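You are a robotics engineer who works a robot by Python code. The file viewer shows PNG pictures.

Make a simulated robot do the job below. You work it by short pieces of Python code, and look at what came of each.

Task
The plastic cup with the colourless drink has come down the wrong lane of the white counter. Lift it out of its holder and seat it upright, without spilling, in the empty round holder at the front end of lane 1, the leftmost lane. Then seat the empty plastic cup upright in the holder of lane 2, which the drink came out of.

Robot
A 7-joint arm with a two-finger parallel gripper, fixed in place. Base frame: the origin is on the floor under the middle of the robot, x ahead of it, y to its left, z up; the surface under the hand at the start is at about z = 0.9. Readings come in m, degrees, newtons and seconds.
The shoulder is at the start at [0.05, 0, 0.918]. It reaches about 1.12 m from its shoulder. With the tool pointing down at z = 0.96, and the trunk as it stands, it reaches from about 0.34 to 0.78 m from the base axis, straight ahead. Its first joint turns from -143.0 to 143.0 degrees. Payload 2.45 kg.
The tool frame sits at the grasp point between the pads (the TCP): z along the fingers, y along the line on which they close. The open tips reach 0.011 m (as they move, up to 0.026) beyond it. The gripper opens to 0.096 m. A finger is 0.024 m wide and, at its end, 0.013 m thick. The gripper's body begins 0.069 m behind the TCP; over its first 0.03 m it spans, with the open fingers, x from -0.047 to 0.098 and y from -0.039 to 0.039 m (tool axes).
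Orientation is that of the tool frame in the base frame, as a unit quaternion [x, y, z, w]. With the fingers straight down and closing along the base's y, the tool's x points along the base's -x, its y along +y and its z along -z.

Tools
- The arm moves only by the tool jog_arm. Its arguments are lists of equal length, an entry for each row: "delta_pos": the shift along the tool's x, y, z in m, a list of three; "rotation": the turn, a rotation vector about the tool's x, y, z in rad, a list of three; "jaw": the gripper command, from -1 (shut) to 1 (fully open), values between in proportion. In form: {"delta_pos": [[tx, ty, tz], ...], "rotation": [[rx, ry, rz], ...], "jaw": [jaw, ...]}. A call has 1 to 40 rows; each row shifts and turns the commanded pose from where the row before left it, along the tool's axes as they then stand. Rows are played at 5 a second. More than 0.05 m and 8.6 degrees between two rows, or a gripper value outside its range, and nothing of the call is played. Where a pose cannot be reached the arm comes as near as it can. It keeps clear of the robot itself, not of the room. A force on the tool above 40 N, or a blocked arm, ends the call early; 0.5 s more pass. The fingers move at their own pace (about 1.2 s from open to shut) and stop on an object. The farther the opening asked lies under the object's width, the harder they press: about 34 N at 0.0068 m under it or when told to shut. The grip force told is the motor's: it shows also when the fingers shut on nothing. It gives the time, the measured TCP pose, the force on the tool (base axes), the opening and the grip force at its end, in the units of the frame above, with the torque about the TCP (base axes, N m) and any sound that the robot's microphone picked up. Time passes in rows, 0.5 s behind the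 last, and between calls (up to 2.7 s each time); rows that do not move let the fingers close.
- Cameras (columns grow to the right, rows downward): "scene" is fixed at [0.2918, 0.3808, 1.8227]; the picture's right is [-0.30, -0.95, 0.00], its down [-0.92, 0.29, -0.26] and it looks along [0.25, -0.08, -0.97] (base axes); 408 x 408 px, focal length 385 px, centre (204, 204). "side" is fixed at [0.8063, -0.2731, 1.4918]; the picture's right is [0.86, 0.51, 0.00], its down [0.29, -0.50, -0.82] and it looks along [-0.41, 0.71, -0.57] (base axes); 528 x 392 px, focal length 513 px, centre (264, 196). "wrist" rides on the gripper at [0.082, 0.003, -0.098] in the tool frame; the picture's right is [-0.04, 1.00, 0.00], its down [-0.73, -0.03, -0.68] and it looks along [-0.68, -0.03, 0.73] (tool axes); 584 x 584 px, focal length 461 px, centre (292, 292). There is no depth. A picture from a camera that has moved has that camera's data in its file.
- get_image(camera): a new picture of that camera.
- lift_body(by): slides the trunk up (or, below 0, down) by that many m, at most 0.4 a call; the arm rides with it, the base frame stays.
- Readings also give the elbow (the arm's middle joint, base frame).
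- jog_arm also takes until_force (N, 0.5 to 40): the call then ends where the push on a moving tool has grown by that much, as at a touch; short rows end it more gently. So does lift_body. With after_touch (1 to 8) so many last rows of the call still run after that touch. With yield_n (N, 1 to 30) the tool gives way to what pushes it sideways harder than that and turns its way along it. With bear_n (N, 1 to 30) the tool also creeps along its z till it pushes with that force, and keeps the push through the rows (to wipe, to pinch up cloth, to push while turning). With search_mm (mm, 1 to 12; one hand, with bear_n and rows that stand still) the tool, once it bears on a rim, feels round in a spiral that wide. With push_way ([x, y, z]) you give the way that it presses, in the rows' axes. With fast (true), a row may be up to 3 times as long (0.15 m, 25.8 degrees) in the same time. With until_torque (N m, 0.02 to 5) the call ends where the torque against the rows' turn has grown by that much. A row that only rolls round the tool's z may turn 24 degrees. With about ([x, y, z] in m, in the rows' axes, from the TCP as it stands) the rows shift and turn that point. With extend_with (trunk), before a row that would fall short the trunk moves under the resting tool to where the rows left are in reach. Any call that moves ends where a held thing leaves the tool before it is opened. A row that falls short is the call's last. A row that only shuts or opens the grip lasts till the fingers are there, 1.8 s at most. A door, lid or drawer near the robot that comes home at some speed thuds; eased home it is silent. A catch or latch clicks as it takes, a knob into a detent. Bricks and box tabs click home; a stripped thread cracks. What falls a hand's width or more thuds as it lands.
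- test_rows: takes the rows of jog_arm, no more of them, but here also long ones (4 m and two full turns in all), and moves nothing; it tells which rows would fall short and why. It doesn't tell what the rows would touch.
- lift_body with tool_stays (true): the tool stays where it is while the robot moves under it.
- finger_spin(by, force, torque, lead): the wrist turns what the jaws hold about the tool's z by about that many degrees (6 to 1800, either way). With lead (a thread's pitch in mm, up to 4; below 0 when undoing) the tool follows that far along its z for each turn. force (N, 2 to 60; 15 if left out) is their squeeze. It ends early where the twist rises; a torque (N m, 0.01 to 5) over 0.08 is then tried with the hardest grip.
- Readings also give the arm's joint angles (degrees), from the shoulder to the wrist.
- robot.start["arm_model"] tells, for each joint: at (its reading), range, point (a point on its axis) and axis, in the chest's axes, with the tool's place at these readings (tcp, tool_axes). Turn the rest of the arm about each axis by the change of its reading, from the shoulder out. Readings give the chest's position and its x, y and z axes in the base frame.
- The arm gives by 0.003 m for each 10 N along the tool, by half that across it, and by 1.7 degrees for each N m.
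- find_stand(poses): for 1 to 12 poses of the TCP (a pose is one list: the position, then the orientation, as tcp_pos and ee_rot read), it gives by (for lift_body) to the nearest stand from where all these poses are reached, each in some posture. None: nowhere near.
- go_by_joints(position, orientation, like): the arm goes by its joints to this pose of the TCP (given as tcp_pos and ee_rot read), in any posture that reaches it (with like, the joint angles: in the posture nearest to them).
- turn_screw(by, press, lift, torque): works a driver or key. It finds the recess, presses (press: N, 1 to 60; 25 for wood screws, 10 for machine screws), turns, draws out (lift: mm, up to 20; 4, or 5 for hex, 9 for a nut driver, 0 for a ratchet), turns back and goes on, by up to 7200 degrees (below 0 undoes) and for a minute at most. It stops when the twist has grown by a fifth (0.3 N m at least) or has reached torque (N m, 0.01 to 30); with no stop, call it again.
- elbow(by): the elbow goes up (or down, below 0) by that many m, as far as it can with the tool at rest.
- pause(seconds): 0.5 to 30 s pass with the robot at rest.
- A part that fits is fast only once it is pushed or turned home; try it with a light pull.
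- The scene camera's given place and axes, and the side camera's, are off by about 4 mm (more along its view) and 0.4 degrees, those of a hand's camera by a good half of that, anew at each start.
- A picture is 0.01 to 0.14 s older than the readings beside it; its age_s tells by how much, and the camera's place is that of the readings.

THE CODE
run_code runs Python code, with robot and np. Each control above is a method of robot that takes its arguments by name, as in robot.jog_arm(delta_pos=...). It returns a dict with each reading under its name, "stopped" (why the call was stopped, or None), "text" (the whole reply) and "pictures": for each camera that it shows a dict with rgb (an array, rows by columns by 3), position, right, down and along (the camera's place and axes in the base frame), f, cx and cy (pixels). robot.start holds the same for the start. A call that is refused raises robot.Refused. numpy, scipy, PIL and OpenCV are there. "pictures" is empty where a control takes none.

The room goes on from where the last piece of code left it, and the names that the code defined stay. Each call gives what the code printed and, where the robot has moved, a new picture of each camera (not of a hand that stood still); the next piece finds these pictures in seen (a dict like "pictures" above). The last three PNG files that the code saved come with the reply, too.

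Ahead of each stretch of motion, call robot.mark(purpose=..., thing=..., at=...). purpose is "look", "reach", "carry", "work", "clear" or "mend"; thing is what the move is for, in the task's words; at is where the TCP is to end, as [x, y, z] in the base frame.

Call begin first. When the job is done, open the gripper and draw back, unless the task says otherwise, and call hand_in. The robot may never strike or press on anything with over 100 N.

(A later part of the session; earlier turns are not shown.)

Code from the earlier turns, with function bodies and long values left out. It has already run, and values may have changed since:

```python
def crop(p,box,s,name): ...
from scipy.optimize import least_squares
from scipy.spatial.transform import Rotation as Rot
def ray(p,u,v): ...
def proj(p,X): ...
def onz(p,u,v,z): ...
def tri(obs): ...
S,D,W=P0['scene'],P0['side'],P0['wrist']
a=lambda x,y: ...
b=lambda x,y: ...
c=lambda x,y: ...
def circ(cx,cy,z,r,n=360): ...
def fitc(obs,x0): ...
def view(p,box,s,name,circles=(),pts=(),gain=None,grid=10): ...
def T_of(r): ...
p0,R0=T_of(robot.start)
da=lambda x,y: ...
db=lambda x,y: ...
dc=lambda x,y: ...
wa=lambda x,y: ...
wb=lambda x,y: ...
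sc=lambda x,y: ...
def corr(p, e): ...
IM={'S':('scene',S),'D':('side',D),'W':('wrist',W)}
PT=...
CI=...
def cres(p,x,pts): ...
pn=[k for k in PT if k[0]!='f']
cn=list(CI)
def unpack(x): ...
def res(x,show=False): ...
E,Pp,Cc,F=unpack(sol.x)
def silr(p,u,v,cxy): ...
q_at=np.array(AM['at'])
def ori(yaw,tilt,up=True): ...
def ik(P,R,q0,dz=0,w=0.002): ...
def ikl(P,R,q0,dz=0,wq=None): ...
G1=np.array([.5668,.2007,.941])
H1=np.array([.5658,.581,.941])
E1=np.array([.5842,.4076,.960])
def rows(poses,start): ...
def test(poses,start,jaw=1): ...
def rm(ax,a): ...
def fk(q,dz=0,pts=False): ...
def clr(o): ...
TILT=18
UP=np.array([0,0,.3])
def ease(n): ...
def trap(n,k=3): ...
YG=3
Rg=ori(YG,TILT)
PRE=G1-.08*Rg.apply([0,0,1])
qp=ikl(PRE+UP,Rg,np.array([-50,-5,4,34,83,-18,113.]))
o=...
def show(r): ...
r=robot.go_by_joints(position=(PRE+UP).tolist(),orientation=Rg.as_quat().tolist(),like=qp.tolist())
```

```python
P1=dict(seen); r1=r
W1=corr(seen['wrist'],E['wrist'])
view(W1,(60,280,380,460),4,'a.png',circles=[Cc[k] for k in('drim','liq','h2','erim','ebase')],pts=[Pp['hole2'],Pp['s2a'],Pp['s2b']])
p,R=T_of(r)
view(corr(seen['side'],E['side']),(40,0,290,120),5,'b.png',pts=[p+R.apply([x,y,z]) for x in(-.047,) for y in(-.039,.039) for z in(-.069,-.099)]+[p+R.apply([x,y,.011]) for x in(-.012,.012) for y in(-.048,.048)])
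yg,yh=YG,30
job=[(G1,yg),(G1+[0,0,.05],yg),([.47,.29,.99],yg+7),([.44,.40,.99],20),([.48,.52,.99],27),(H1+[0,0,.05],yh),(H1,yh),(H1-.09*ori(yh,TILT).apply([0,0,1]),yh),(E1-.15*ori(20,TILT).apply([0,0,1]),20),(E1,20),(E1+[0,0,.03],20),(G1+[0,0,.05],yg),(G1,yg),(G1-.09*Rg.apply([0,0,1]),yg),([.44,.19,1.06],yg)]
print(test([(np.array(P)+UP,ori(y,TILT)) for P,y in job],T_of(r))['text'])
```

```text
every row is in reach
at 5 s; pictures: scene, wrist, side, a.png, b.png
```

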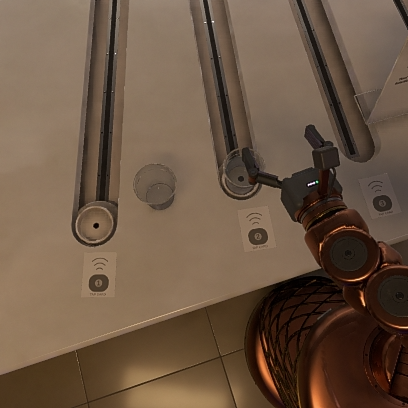

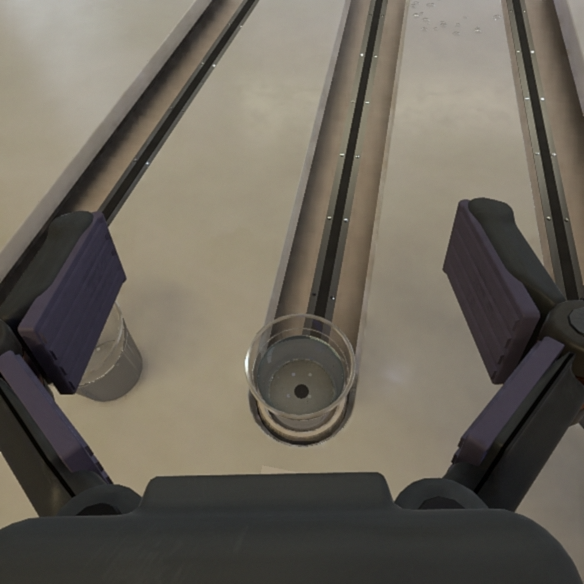

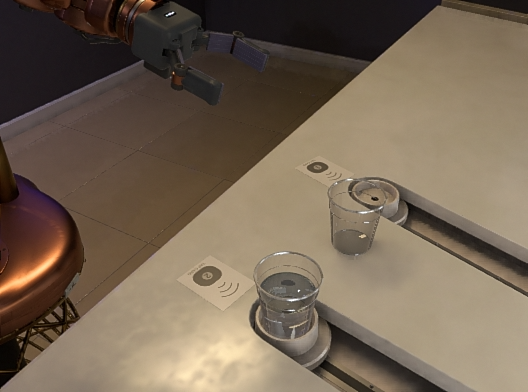

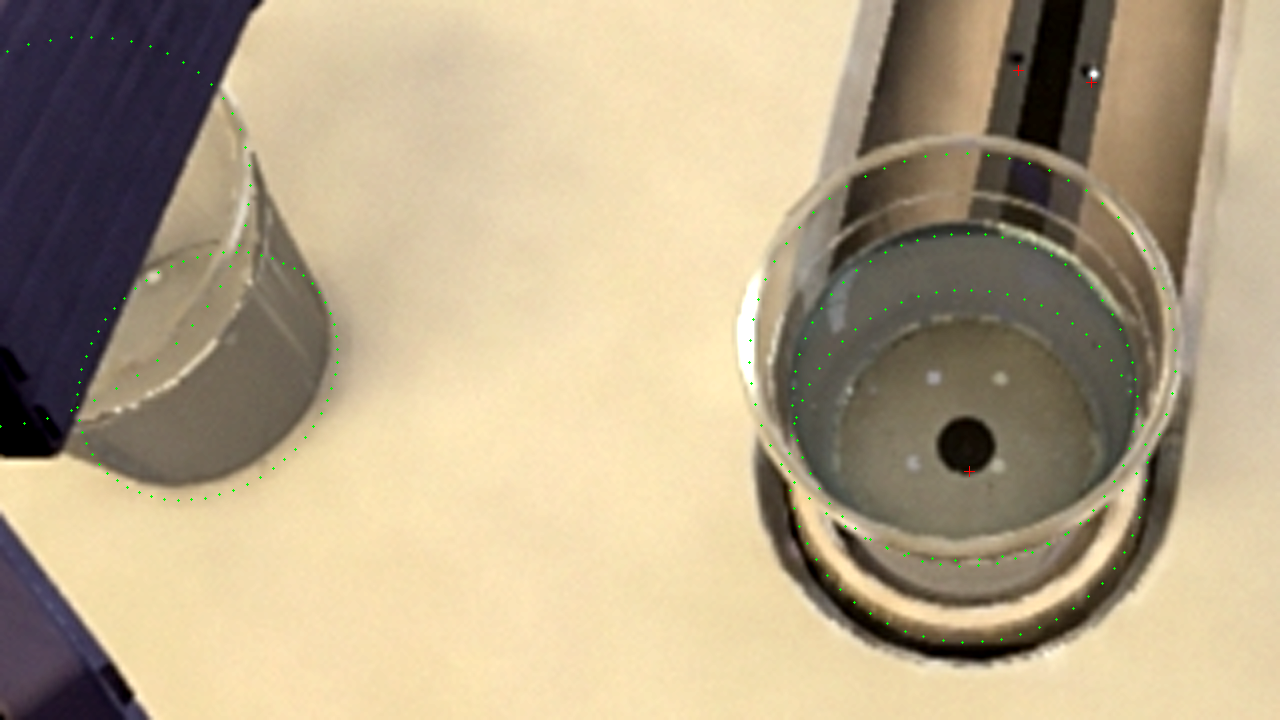

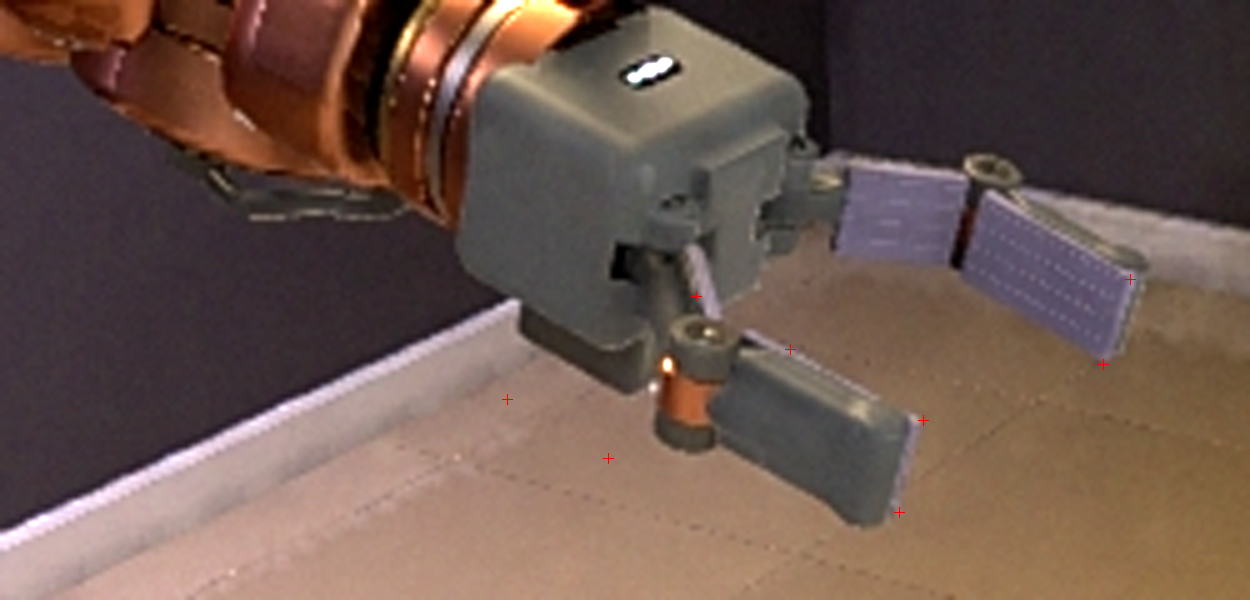

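```python
robot.mark(purpose='reach',thing='plastic cup with the colourless drink',at=PRE.tolist())
r=robot.lift_body(by=-0.3); show(r)
```

```text
t: 9.1
tcp_pos: [0.4895, 0.1963, 0.9654]
ee_rot: [0.809, 0.02, 0.587, -0.015]
contact_force: [0.0, -0.8, 0.8]
wrist_torque: [0.0, -0.04, 0.04]
finger_gap: 0.0958
gripper_force: 0.2
joint angles: [-49.2, -5.5, 7.2, 33.9, 77.2, -17.9, 111.7]
elbow: [0.1256, 0.0221, 1.1533]
trunk travel left (down, up): [-0.278, 0.362]
chest position: [0.0004, -0.0001, 0.703]
chest axes: [[1.0, 0.0, 0.0], [0.0, 1.0, -0.0001], [0.0, 0.0001, 1.0]]
stopped: None
at 9 s; pictures: scene, wrist, side
```

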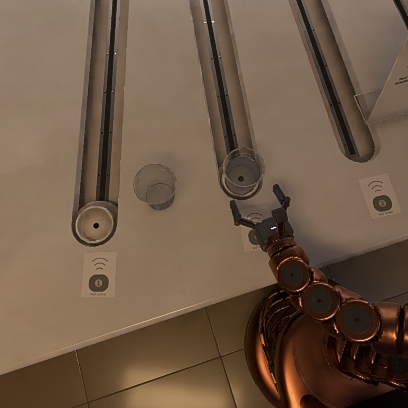

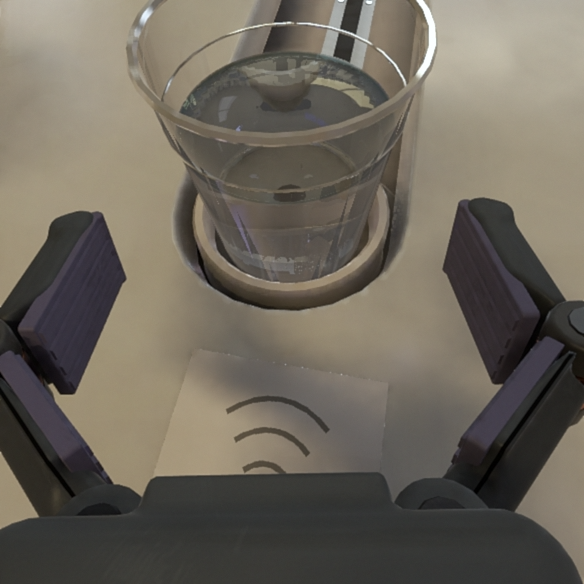

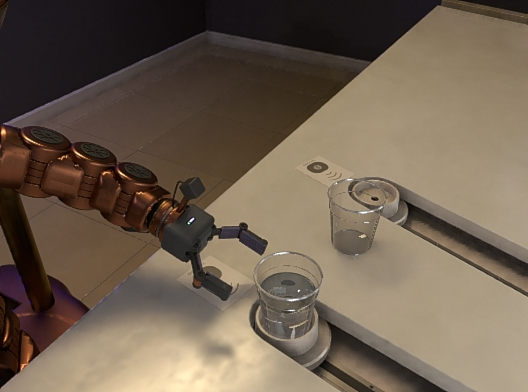

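```python
P2=dict(seen); r2=r
W2=corr(seen['wrist'],E['wrist'])
view(W2,(110,0,460,400),3,'a.png',circles=[Cc[k] for k in('drim','dstep','liq','h2','h2in')],pts=[Pp['lab2c']])
p,R=T_of(r); fp=[p+R.apply([x,y,.011]) for x in(-.012,.012) for y in(-.048,.048)]
view(corr(seen['side'],E['side']),(150,190,330,330),7,'b.png',pts=fp)
view(corr(seen['scene'],E['scene']),(210,140,310,260),10,'c.png',pts=fp)
```

```text
at 9 s; pictures: a.png, b.png, c.png
```

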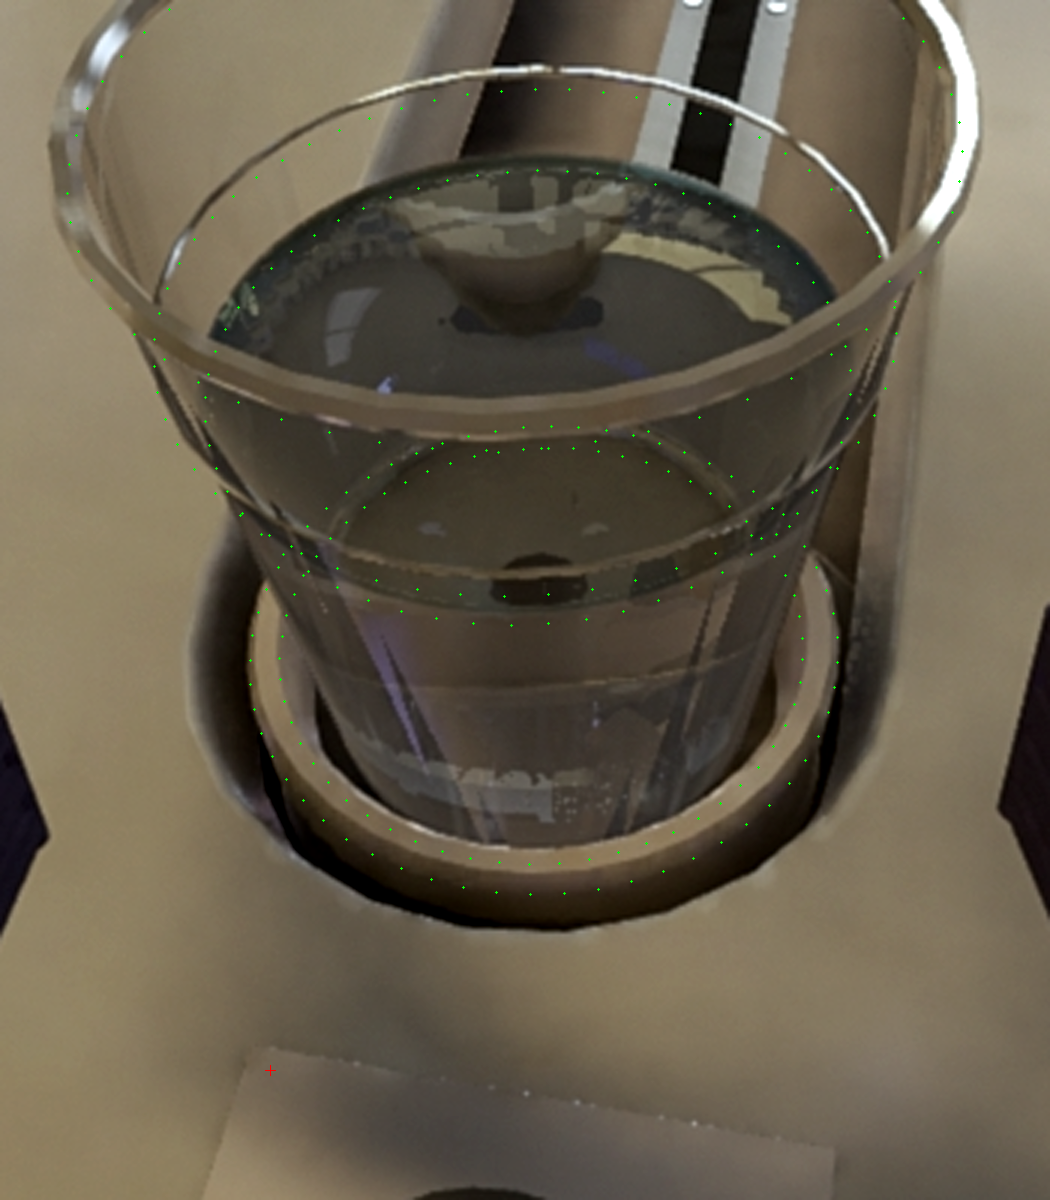

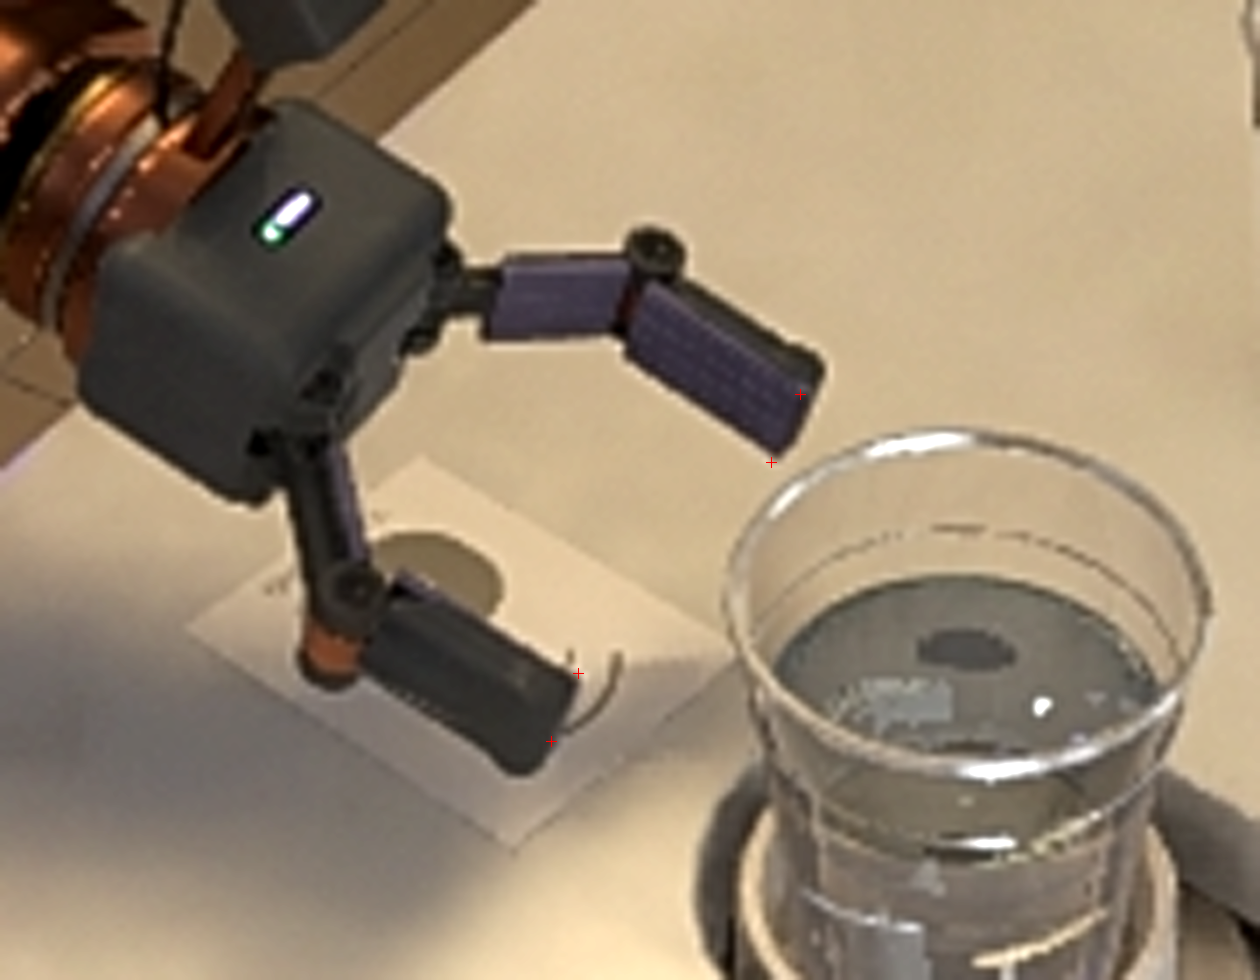

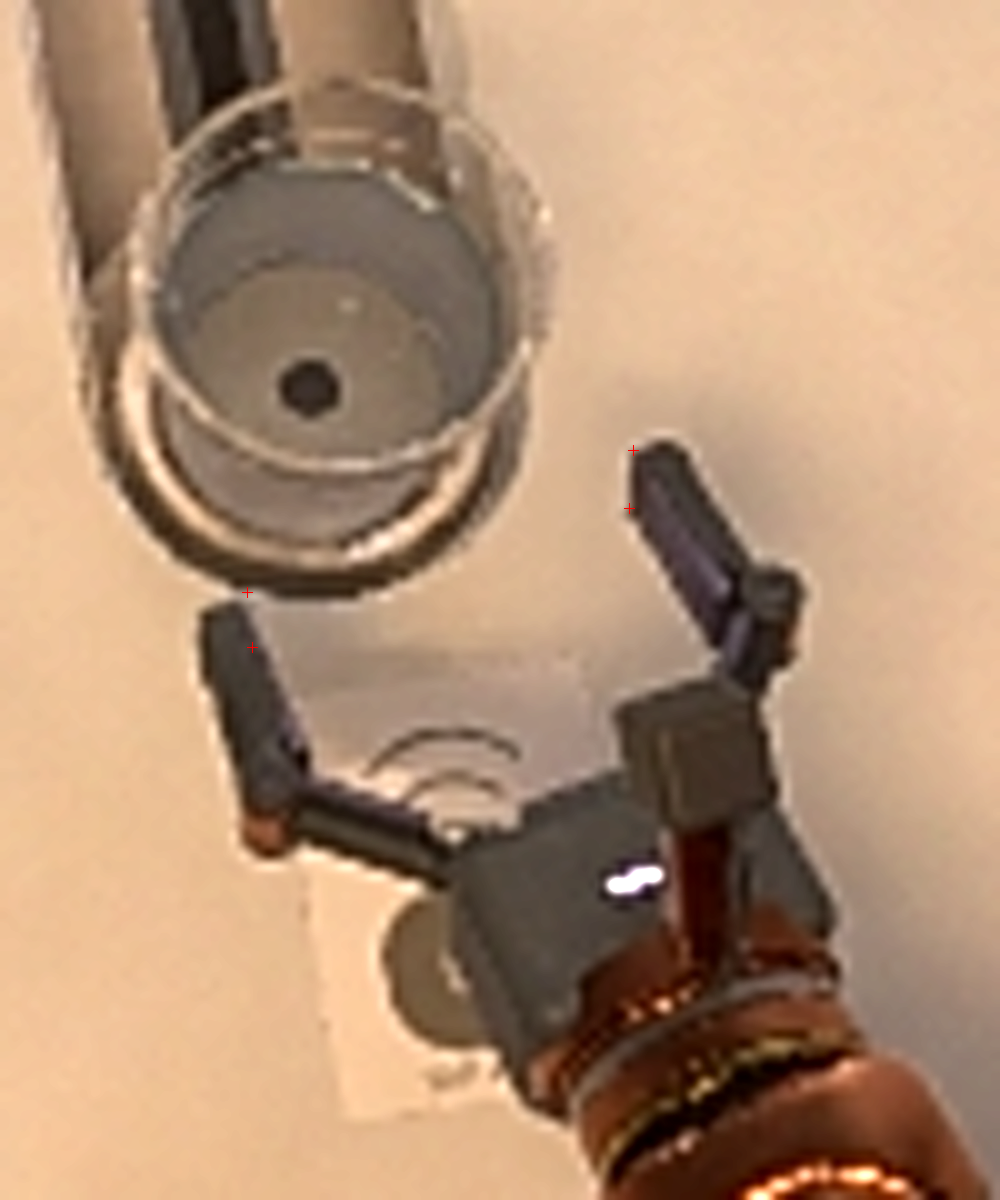

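```python
w1=lambda x,y:(60+x/4,280+y/4)
w2=lambda x,y:(110+x/3,y/3)
d2=lambda x,y:(150+x/7,190+y/7)
d1=lambda x,y:(40+x/5,y/5)
s2=lambda x,y:(210+x/10,140+y/10)
IM['W1']=('wrist',P1['wrist']); IM['W2']=('wrist',P2['wrist'])
PT['s2a'].append(('W1',w1(1090,72))); PT['s2b'].append(('W1',w1(1016,59)))
PT['s2a'].append(('W2',w2(777,5))); PT['s2b'].append(('W2',w2(692,0)))
PT['lab2c'].append(('W2',w2(253,1043)))
PT['lab2d']=[('S',sc(390,678)),('W2',w2(834,1149)),('D',d2(510,850))]
CI['drim']+=[('W1',[w1(*q) for q in [(960,141),(1090,180),(1178,345),(1110,492),(960,547),(810,487),(747,340),(810,200)]]),
  ('W2',[w2(*q) for q in [(97,55),(68,150),(100,270),(200,352),(350,405),(500,419),(650,402),(800,345),(920,238),(966,120),(945,25)]])]
CI['dstep']+=[('W2',[w2(*q) for q in [(172,265),(250,165),(380,95),(545,68),(700,95),(800,145),(880,245),(300,535),(400,566),(520,577),(700,548)]])]
CI['liq']+=[('W2',[w2(*q) for q in [(210,330),(290,228),(400,175),(540,153),(700,183),(810,265)]])]
CI['h2']+=[('W2',[w2(*q) for q in [(249,660),(285,760),(400,845),(540,872),(680,845),(790,762),(838,660)]]),('W1',[w1(*q) for q in [(960,629),(850,590),(1080,585)]])]
CI['h2in']+=[('W2',[w2(*q) for q in [(278,650),(320,760),(420,828),(540,847),(660,825),(765,750),(804,660)]])]
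CI['erim']+=[('W1',[w1(*q) for q in [(228,105),(248,180),(225,268)]])]
CI['ebase']+=[('W1',[w1(*q) for q in [(175,485),(260,458),(315,395)]])]
FO=[(T_of(robot.start),'W',(1,1),wb(465,686)),(T_of(robot.start),'W',(-1,1),wb(396,960)),(T_of(robot.start),'W',(1,-1),wa(412,697)),(T_of(robot.start),'W',(-1,-1),wa(506,960)),
 (T_of(robot.start),'D',(1,1),dc(743,432)),(T_of(robot.start),'D',(-1,1),dc(862,472)),(T_of(robot.start),'D',(-1,-1),dc(398,832)),
 (T_of(r1),'D',(1,-1),d1(1135,279)),(T_of(r1),'D',(-1,-1),d1(1108,361)),(T_of(r1),'D',(1,1),d1(921,419)),
 (T_of(r2),'D',(-1,-1),d2(776,458)),(T_of(r2),'D',(1,1),d2(579,677)),(T_of(r2),'S',(1,-1),s2(245,597)),(T_of(r2),'S',(1,1),s2(632,451)),(T_of(r2),'S',(-1,1),s2(628,509))]
for k in [k for k in PT if k[0]=='f']: del PT[k]
Pp['lab2d']=tri([(IM[ck][1],*uv) for ck,uv in PT['lab2d']])[0]
del CI['erim'][-1]
def bundle(show_=False):
    global E,Pp,Cc,F,pn,cn,CAM
    pn=list(PT); cn=list(CI); wv=[k for k in IM if k[0]=='W']
    n0=18+3*len(pn)+4*len(cn)+3
    def cams_(x):
        E_=unpack(x)[0]; cams={k:corr(p,E_[n]+(x[n0+6*wv.index(k):n0+6*wv.index(k)+6] if k in wv else 0)) for k,(n,p) in IM.items()}; return cams
    def rs(x,show=False):
        E,Pp,Cc,F=unpack(x); cams=cams_(x); r=[]
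        for k,ob in PT.items():
            for ck,uv in ob:
                d=proj(cams[ck],Pp[k])[0]-uv; r+=list(d/(.5 if k!='hole2' else 5))
                if show and abs(d).max()>1: print(k,ck,d.round(1))
        for (p,R),ck,(sx,sy),uv in FO:
            cam=cams[ck] if ck!='W' else corr(W,E['wrist'])
            d=proj(cam,p+R.apply(F*[sx,sy,1]))[0]-uv; r+=list(d/(.6 if ck!='W' else 1.5))
            if show and abs(d).max()>1: print('f',ck,sx,sy,d.round(1))
        for k,ob in CI.items():
            for ck,pts in ob:
                d=cres(cams[ck],Cc[k],pts); r+=list(d/.8)
                if show and abs(d).max()>1.2: print(k,ck,d.round(1))
        for k,s in (('scene',1),('side',1),('wrist',.6)): r+=list(E[k]/(s*np.array([.003,.003,.005,.005,.005,.005])))
        r+=list((x[n0:].reshape(-1,6)/[.0005,.0005,.0005,.0015,.0015,.0015]).ravel())
        r+=list((F-[.012,.048,.011])/.001)
        for u,v in (('erim','ebase'),('erim','estep'),('drim','dstep'),('drim','liq'),('h2','h2in')): r+=list((Cc[u][:2]-Cc[v][:2])/.0003)
        r+=list((Cc['h1'][:2]-Pp['hole1'][:2])/.0003)+list((Cc['h2'][:2]-Pp['hole2'][:2])/.0005)
        r+=[(Cc['h1'][2]-Cc['h2'][2])/.0003,(Cc['h2in'][2]-Cc['h2'][2])/.0003,(Cc['h1'][3]-Cc['h2'][3])/.0002,(Pp['hole1'][2]-Pp['hole2'][2])/.0005]
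        r+=[(Pp[k][2]-Pp['lab2'][2])/.0003 for k in PT if k[:3]=='lab']+[(Pp[k][2]-Pp['s2a'][2])/.0003 for k in('s2b','s2c','s2d','s3a','s3b')]
        return np.array(r)
    x0=np.concatenate([E[k] for k in ('scene','side','wrist')]+[Pp[k] for k in pn]+[Cc[k] for k in cn]+[F,np.zeros(6*len(wv))])
    s=least_squares(rs,x0,x_scale=.001,loss='soft_l1',f_scale=2,max_nfev=15)
    E,Pp,Cc,F=unpack(s.x); CAM=cams_(s.x); rs(s.x,True)
    for d in (E,{k:Pp[k] for k in('hole1','lab2')},Cc):
        for k,v in d.items(): print(k,v.round(4))
    print(F.round(4),s.x[n0:].reshape(-1,6).round(4))
bundle()
```

```text
hole2 S [-1.7  1.9]
lab2c S [-1.3 -0.2]
s2a S [ 3.7 -0.4]
s2a W [2.9 4. ]
s2a W1 [ 4.4 -1.2]
s2a W2 [-5.7 64.5]
s2b S [ 5.7 -0.8]
s2b W [-0.9  3.4]
s2b W1 [ 8.6 -0. ]
s2b W2 [-4.9 63.3]
s2c S [4.2 1.3]
s2d S [4.7 1.6]
f W 1 1 [0.2 2.3]
f W -1 -1 [ 0.2 -1.9]
drim S [-0.1 -1.5 -0.6  0.8  1.2 -0.8 -1.3 -0.5]
drim W [ 0.9 -0.7 -0.3 -0.4 -1.3 -2.4  0.1 -0.5  0.7  0.9]
drim W1 [-0.8 -2.  -2.9 -1.7  0.1  1.1  0.9  0.2]
drim W2 [ 0.9  0.8 -1.8 -0.6  0.2  0.4  0.2  0.7  2.5  0.7 -1.5]
dstep W [-0.6 -0.8 -1.3 -1.9 -1.6]
dstep W2 [ 0.8  0.8  0.4 -0.2  0.4  0.1  0.6 -0.5  0.6  0.8 -1.3]
liq W [ 0.3 -0.2 -1.2 -1.5 -0.5]
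h2in W [1.8 1.4 1.2 1.4 1.1 0.8 0.2 0.6]
h2in W2 [ 0.4 -1.1 -1.  -0.4 -1.2 -1.4 -0.1]
scene [-0.0076 -0.0016  0.0051  0.001   0.0051  0.015 ]
side [-0.0034  0.0005  0.004  -0.0016  0.0036  0.    ]
wrist [ 0.0015 -0.0023  0.0021 -0.0143  0.0091 -0.0047]
hole1 [0.5688 0.5768 0.8838]
lab2 [0.4148 0.2089 0.8999]
drim [0.5674 0.2002 0.9829 0.047 ]
erim [0.5855 0.4047 1.0023 0.047 ]
ebase [0.5854 0.4047 0.9017 0.0349]
estep [0.5855 0.4047 0.9793 0.0444]
dstep [0.5674 0.2003 0.9583 0.0445]
liq [0.5673 0.2007 0.9481 0.0417]
h1 [0.5688 0.5768 0.898  0.0468]
h2 [0.567  0.2    0.8979 0.0468]
h2in [0.5667 0.2003 0.8977 0.042 ]
[0.0118 0.0486 0.0111] [[-0.0002 -0.0002  0.0006 -0.0014  0.0036 -0.0059]
 [-0.0003 -0.0003 -0.      0.004   0.0015  0.0008]
 [ 0.0001  0.0004 -0.     -0.0034  0.0009  0.0019]]
at 9 s; pictures: none, as the robot has not moved
```

```python
PT['s2a'].pop(); PT['s2b'].pop()
bundle()
```

```text
hole2 S [-0.8  2.1]
lab2c D [ 1.  -0.6]
f W 1 -1 [-0.5 -1.1]
f W -1 -1 [ 0.2 -1.9]
drim W [ 0.5 -0.8 -0.   0.3 -0.2 -0.9  0.3 -0.   1.3  0.3]
drim W2 [ 0.   1.2 -0.7  0.1  0.3  0.  -0.5  0.   2.   0.3 -2.3]
dstep W2 [ 1.2  0.4 -0.5 -1.1 -0.   0.2  1.3 -0.3  0.4  0.3 -1.9]
h2 S [-1.4 -0.2 -0.8 -0. ]
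h2in W [1.3 0.5 0.4 0.6 0.4 0.3 0.3 0.7]
scene [-0.0019 -0.0006  0.0013  0.0009 -0.0026  0.0036]
side [-0.0017  0.0013  0.003   0.0003  0.0006 -0.002 ]
wrist [ 0.0023 -0.0005  0.0016 -0.0048  0.0042 -0.0017]
hole1 [0.566  0.5801 0.8828]
lab2 [0.4143 0.209  0.8999]
drim [0.5669 0.2    0.9833 0.0473]
erim [0.5842 0.4071 1.0017 0.0472]
ebase [0.5843 0.4071 0.9012 0.0346]
estep [0.5842 0.4071 0.9786 0.0447]
dstep [0.5668 0.2001 0.9592 0.0448]
liq [0.5669 0.2005 0.9497 0.0412]
h1 [0.5659 0.5801 0.8981 0.0469]
h2 [0.5668 0.2001 0.8981 0.0469]
h2in [0.5665 0.2003 0.898  0.0421]
[0.0119 0.0487 0.0107] [[ 0.      0.0002 -0.     -0.0003  0.0003  0.0001]
 [ 0.0001  0.0003  0.0001 -0.0011  0.0008 -0.0004]
 [ 0.0004  0.0008 -0.0001 -0.0011  0.0003 -0.0005]]
at 9 s; pictures: none, as the robot has not moved
```

```python
def jaw(g): return float(np.clip(g/.096*2-1,-1,1))
def go(poses,j,start=None,**kw):
    global r
    dp,dr=rows(poses,start or T_of(r))
    js=list(j) if np.ndim(j) else [j]*len(dp)
    r=robot.jog_arm(delta_pos=dp,rotation=dr,jaw=js,**kw); return r
def line(a_,b_,ss):
    (pa,Ra),(pb,Rb)=a_,b_; rv=(Ra.inv()*Rb).as_rotvec()
    return [(pa+(np.array(pb)-pa)*s,Ra*Rot.from_rotvec(rv*s)) for s in ss]
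G1=np.array([.5668+.002,.2002,.942])
robot.mark(purpose='reach',thing='plastic cup with the colourless drink',at=G1.tolist())
go(line(T_of(r),(G1,Rg),trap(8,2)),1.0); show(r); r3=r
err=np.array(r['tcp_pos'])-G1
if r['stopped'] is None and np.abs(err).max()<.0025 and np.linalg.norm(r['contact_force'])<3:
    r=robot.jog_arm(delta_pos=[[0,0,0]]*3,rotation=[[0,0,0]]*3,jaw=[jaw(.083)]*3); show(r)
```

```text
t: 10.9
tcp_pos: [0.5697, 0.2003, 0.9426]
ee_rot: [0.808, 0.023, 0.588, -0.014]
contact_force: [-0.4, 0.7, -0.2]
wrist_torque: [0.0, -0.03, 0.02]
finger_gap: 0.0958
gripper_force: 0.0
joint angles: [-39.4, -1.6, 7.3, 32.2, 65.4, -14.9, 118.2]
elbow: [0.1827, 0.0494, 1.139]
joints allow a turn about the tool's z of: [80.0, -190.0]
trunk travel left (down, up): [-0.278, 0.362]
chest position: [0.0004, -0.0001, 0.7031]
chest axes: [[1.0, 0.0, 0.0], [0.0, 1.0, -0.0001], [0.0, 0.0001, 1.0]]
stopped: None
t: 12.1
tcp_pos: [0.5713, 0.201, 0.9435]
ee_rot: [0.808, 0.023, 0.589, -0.015]
contact_force: [-1.1, -0.3, 1.1]
mean force: [-0.66, -0.08, 0.65]
wrist_torque: [0.0, -0.02, 0.03]
finger_gap: 0.0844
gripper_force: 4.9
joint angles: [-39.6, -1.6, 7.2, 32.1, 65.5, -14.9, 118.2]
elbow: [0.1827, 0.0494, 1.139]
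joints allow a turn about the tool's z of: [80.0, -190.0]
trunk travel left (down, up): [-0.278, 0.362]
chest position: [0.0004, -0.0001, 0.7032]
chest axes: [[1.0, 0.0, 0.0001], [0.0, 1.0, -0.0001], [-0.0001, 0.0001, 1.0]]
stopped: None
at 12 s; pictures: scene, wrist, side
```

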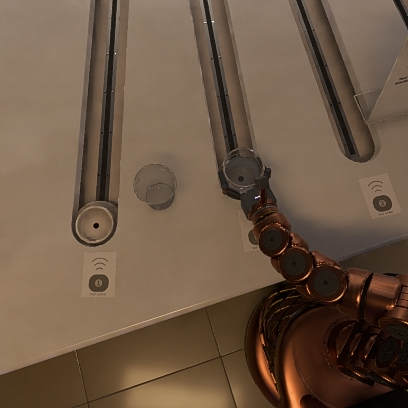

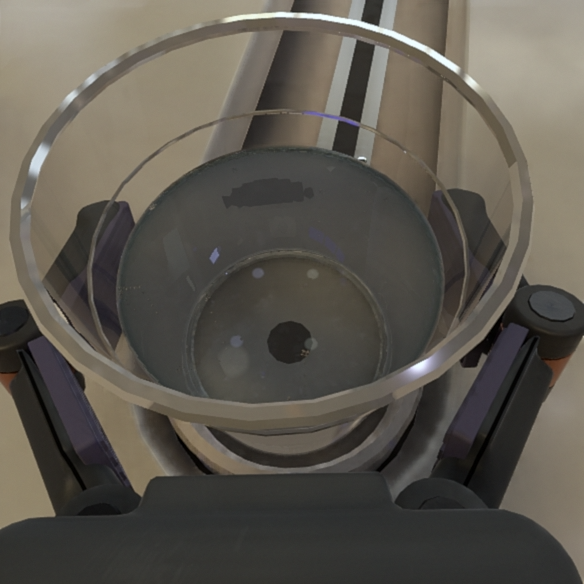

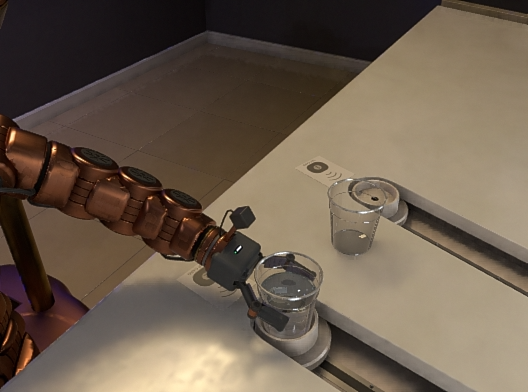

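```python
JG=jaw(.0812)
r=robot.jog_arm(delta_pos=[[0,0,0]]*2,rotation=[[0,0,0]]*2,jaw=[JG]*2); show(r); rG=r
PG=robot.get_image(camera='wrist')['pictures']['wrist']
view(corr(PG,E['wrist']),(0,0,584,500),2,'a.png',circles=[Cc[k] for k in('drim','dstep','liq','h2','h2in')],pts=[Pp['hole2']])
```

```text
t: 12.9
tcp_pos: [0.5711, 0.201, 0.9435]
ee_rot: [0.807, 0.023, 0.589, -0.015]
contact_force: [-0.9, -0.1, 2.9]
mean force: [-0.24, -0.14, 2.57]
wrist_torque: [0.01, -0.01, 0.03]
finger_gap: 0.0832
gripper_force: 8.6
joint angles: [-39.6, -1.6, 7.3, 32.2, 65.4, -14.9, 118.3]
elbow: [0.1827, 0.0494, 1.139]
joints allow a turn about the tool's z of: [80.0, -190.0]
trunk travel left (down, up): [-0.278, 0.362]
chest position: [0.0003, -0.0001, 0.7032]
chest axes: [[1.0, 0.0, 0.0001], [0.0, 1.0, -0.0001], [-0.0001, 0.0001, 1.0]]
stopped: None
at 13 s; pictures: scene, wrist, side, a.png
```

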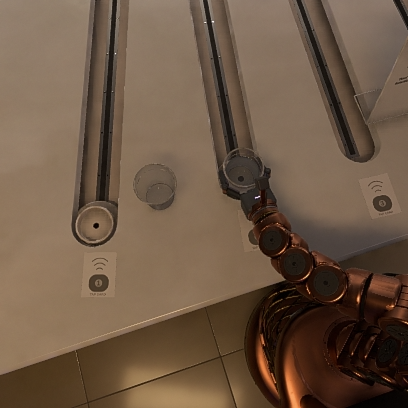

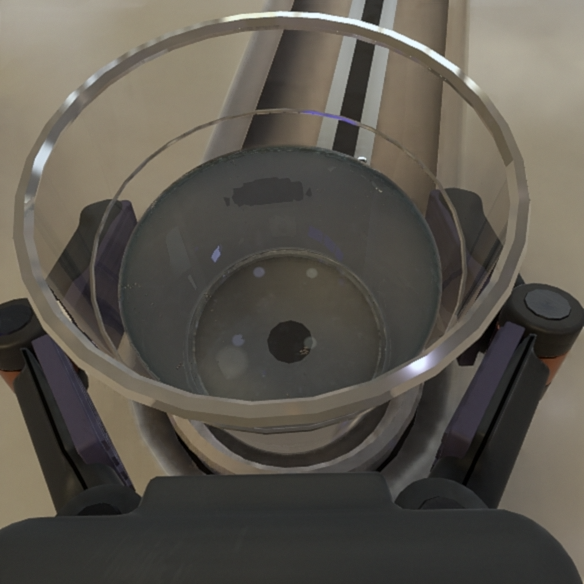

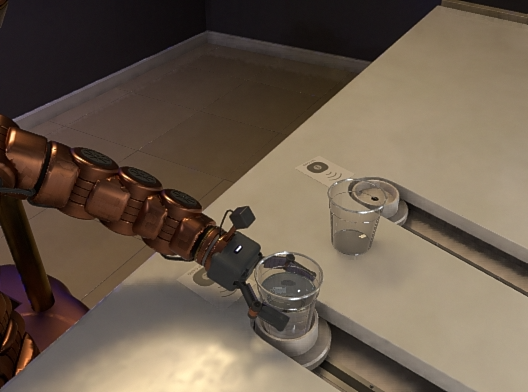

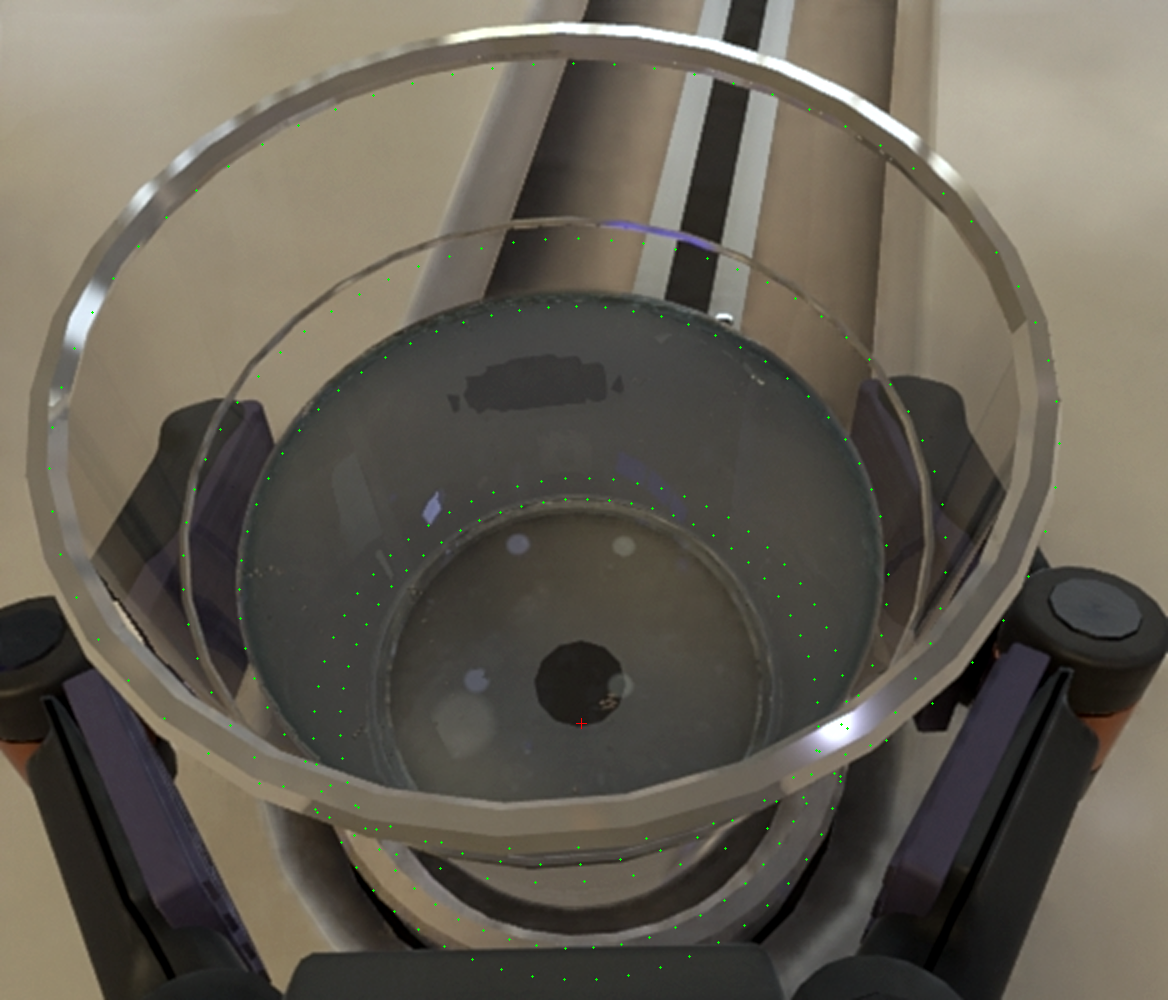

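```python
pG,RG=T_of(r)
cup_in=RG.inv().apply(np.array([.5675,.2003,.882])-pG)   # cup's base centre in the tool frame
robot.mark(purpose='carry',thing='plastic cup with the colourless drink',at=(pG+[0,0,.045]).tolist())
go(line((pG,RG),(pG+[0,0,.045],RG),trap(7,2)),JG); show(r)
```

```text
t: 14.6
tcp_pos: [0.5708, 0.2003, 0.9869]
ee_rot: [0.808, 0.024, 0.589, -0.015]
contact_force: [-0.4, 0.6, -2.7]
wrist_torque: [0.01, -0.03, 0.04]
finger_gap: 0.0832
gripper_force: 8.4
joint angles: [-40.5, -2.2, 6.3, 30.2, 77.1, -13.9, 105.4]
elbow: [0.1712, 0.0466, 1.1569]
joints allow a turn about the tool's z of: [90.0, -280.0]
trunk travel left (down, up): [-0.278, 0.362]
chest position: [-0.0005, 0.0013, 0.7039]
chest axes: [[1.0, 0.0, 0.0], [0.0, 1.0, -0.0001], [0.0, 0.0001, 1.0]]
stopped: None
at 15 s; pictures: scene, wrist, side
```

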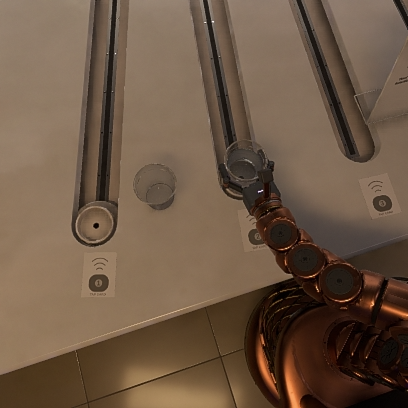

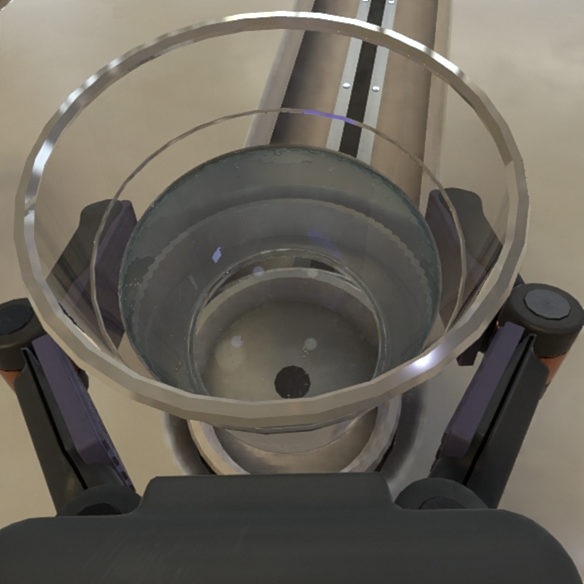

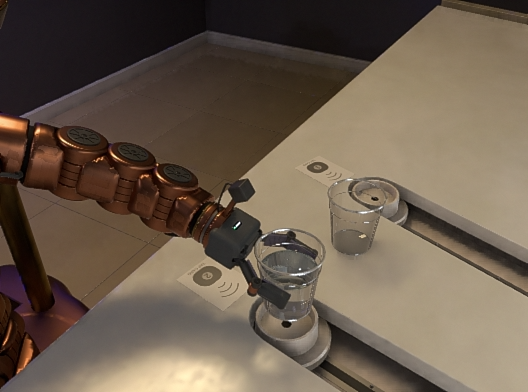

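```python
def bez(cp,ss):
    from scipy.special import comb
    cp=np.array(cp,float); n=len(cp)-1; t=np.linspace(0,1,400)
    B=sum(comb(n,i)*((1-t)**(n-i)*t**i)[:,None]*cp[i] for i in range(n+1))
    L=np.r_[0,np.cumsum(np.linalg.norm(np.diff(B,axis=0),axis=1))]
    return np.stack([np.interp(ss*L[-1],L,B[:,k]) for k in range(3)],1),L[-1]
HP=np.array([[0,s*y,z] for s in(-1,1) for y,z in((.062,.012),(.048,.012),(.048,-.01),(.066,-.02),(.074,-.042),(.04,-.08),(.04,-.14),(.055,-.2),(.06,-.26))])
def gapto(poses,cxy):
    return min(np.linalg.norm((p+R.apply(HP))[:,:2]-cxy,axis=1).min() for p,R in poses)-.049
rz=lambda d:Rot.from_euler('z',d,degrees=True)
pc,Rc=T_of(r); RH=rz(28)*RG
seat1=np.array([.5659,.5801,.882])-RH.apply(cup_in); over1=seat1+[0,0,.036]
ss=trap(26,5)
pts,L=bez([pc,[.43,.27,1.0],[.35,.50,1.0],over1],ss)
carry=[(p,rz(28*s)*RG) for p,s in zip(pts,ss)]
print(L,seat1,np.abs(np.diff(pts,axis=0)).max(),pts[:,0].min())
print('cup-cup',min(np.linalg.norm((p+R.apply(cup_in))[:2]-Cc['erim'][:2]) for p,R in carry)-.098,'hand',gapto(carry,Cc['erim'][:2]))
print(test(carry+[(seat1,RH)],(pc,Rc),JG)['text'])
q=np.array(r['joint angles'])
for i,(p,R) in enumerate(carry):
    q=ikl(p,R,q,-.3)
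    if i%4==1: o=fk(q,-.3,True)[2]; print(p.round(3),q.round(),clr(o).min().round(3),np.linalg.norm(o[:,:2]-Cc['erim'][:2],axis=1).min().round(3))
```

```text
0.4985990789841547 [0.56874998 0.58240816 0.9435    ] 0.023715351748323676 0.4334130946473895
cup-cup 0.056182368789098575 hand 0.04033345840371029
every row is in reach
[0.56  0.206 0.988] [-41.  -3.   6.  31.  77. -14. 106.] 0.134 0.27
[0.504 0.249 0.992] [-51.  -4.   4.  31.  83. -15. 106.] 0.139 0.285
[0.452 0.328 0.996] [-64.  -3.   3.  31.  89. -17. 105.] 0.142 0.295
[0.433 0.42  0.995] [-71.   0.   2.  28.  91. -17. 104.] 0.141 0.29
[0.464 0.508 0.99 ] [-72.   4.   4.  24.  89. -15.  98.] 0.137 0.256
[0.533 0.566 0.983] [-69.   8.   7.  19.  90. -12.  86.] 0.129 0.199
[0.569 0.582 0.98 ] [-69.  10.   9.  17.  94. -10.  77.] 0.126 0.172
at 15 s; pictures: scene, wrist, side
```

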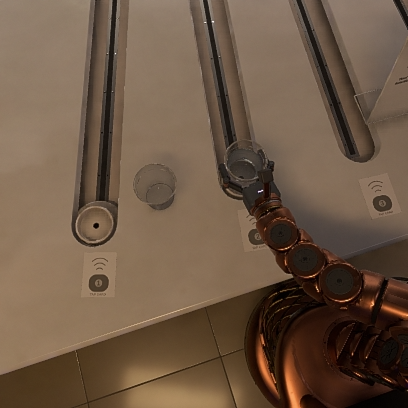

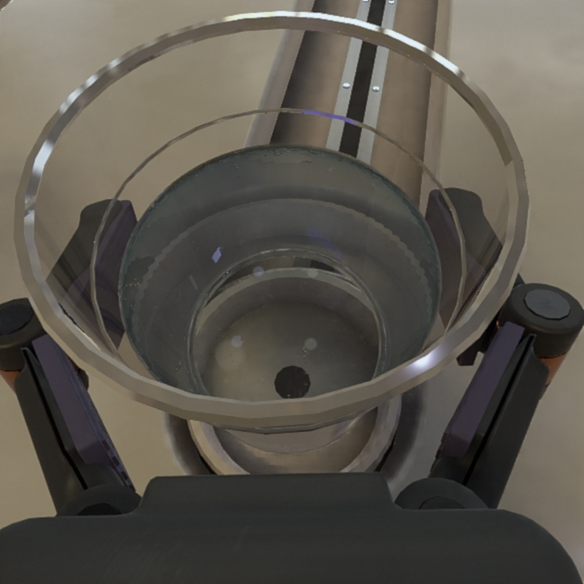

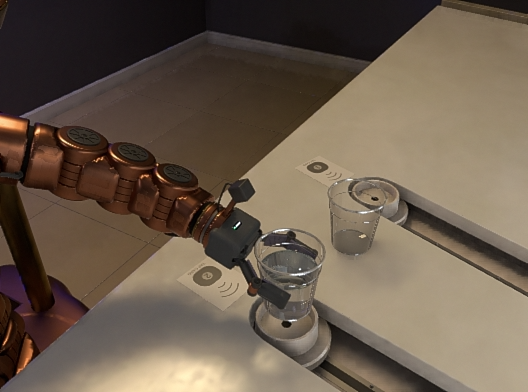

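```python
PL=dict(seen); rL=r
robot.mark(purpose='carry',thing='plastic cup with the colourless drink',at=over1.tolist())
go(carry,JG); show(r)
Pw=r['pictures']['wrist'] if 'wrist' in r['pictures'] else robot.get_image(camera='wrist')['pictures']['wrist']
p,R=T_of(r); cb=p+R.apply(cup_in); print(cb)
h1in=np.r_[Cc['h1'][:3],.042]
view(corr(Pw,E['wrist']),(130,200,450,490),4,'a.png',circles=[Cc['h1'],h1in],pts=[Pp['hole1']])
view(corr(PL['wrist'],E['wrist']),(130,200,450,490),4,'b.png',circles=[Cc['h2'],Cc['h2in']],pts=[Pp['hole2']])
```

```text
t: 20.3
tcp_pos: [0.5684, 0.5823, 0.9812]
ee_rot: [0.779, 0.217, 0.567, -0.159]
contact_force: [-0.1, 0.0, -3.3]
wrist_torque: [-0.02, 0.01, 0.01]
finger_gap: 0.0832
gripper_force: 9.0
joint angles: [-71.5, 10.0, 10.8, 16.5, 93.0, -10.9, 75.4]
elbow: [0.2462, 0.263, 1.0948]
joints allow a turn about the tool's z of: [130.0, -240.0]
trunk travel left (down, up): [-0.278, 0.362]
chest position: [0.0004, 0.0005, 0.7033]
chest axes: [[1.0, 0.0, -0.0002], [0.0, 1.0, -0.0003], [0.0002, 0.0003, 1.0]]
stopped: None
[0.56529833 0.58016096 0.91970606]
at 20 s; pictures: scene, wrist, side, a.png, b.png
```

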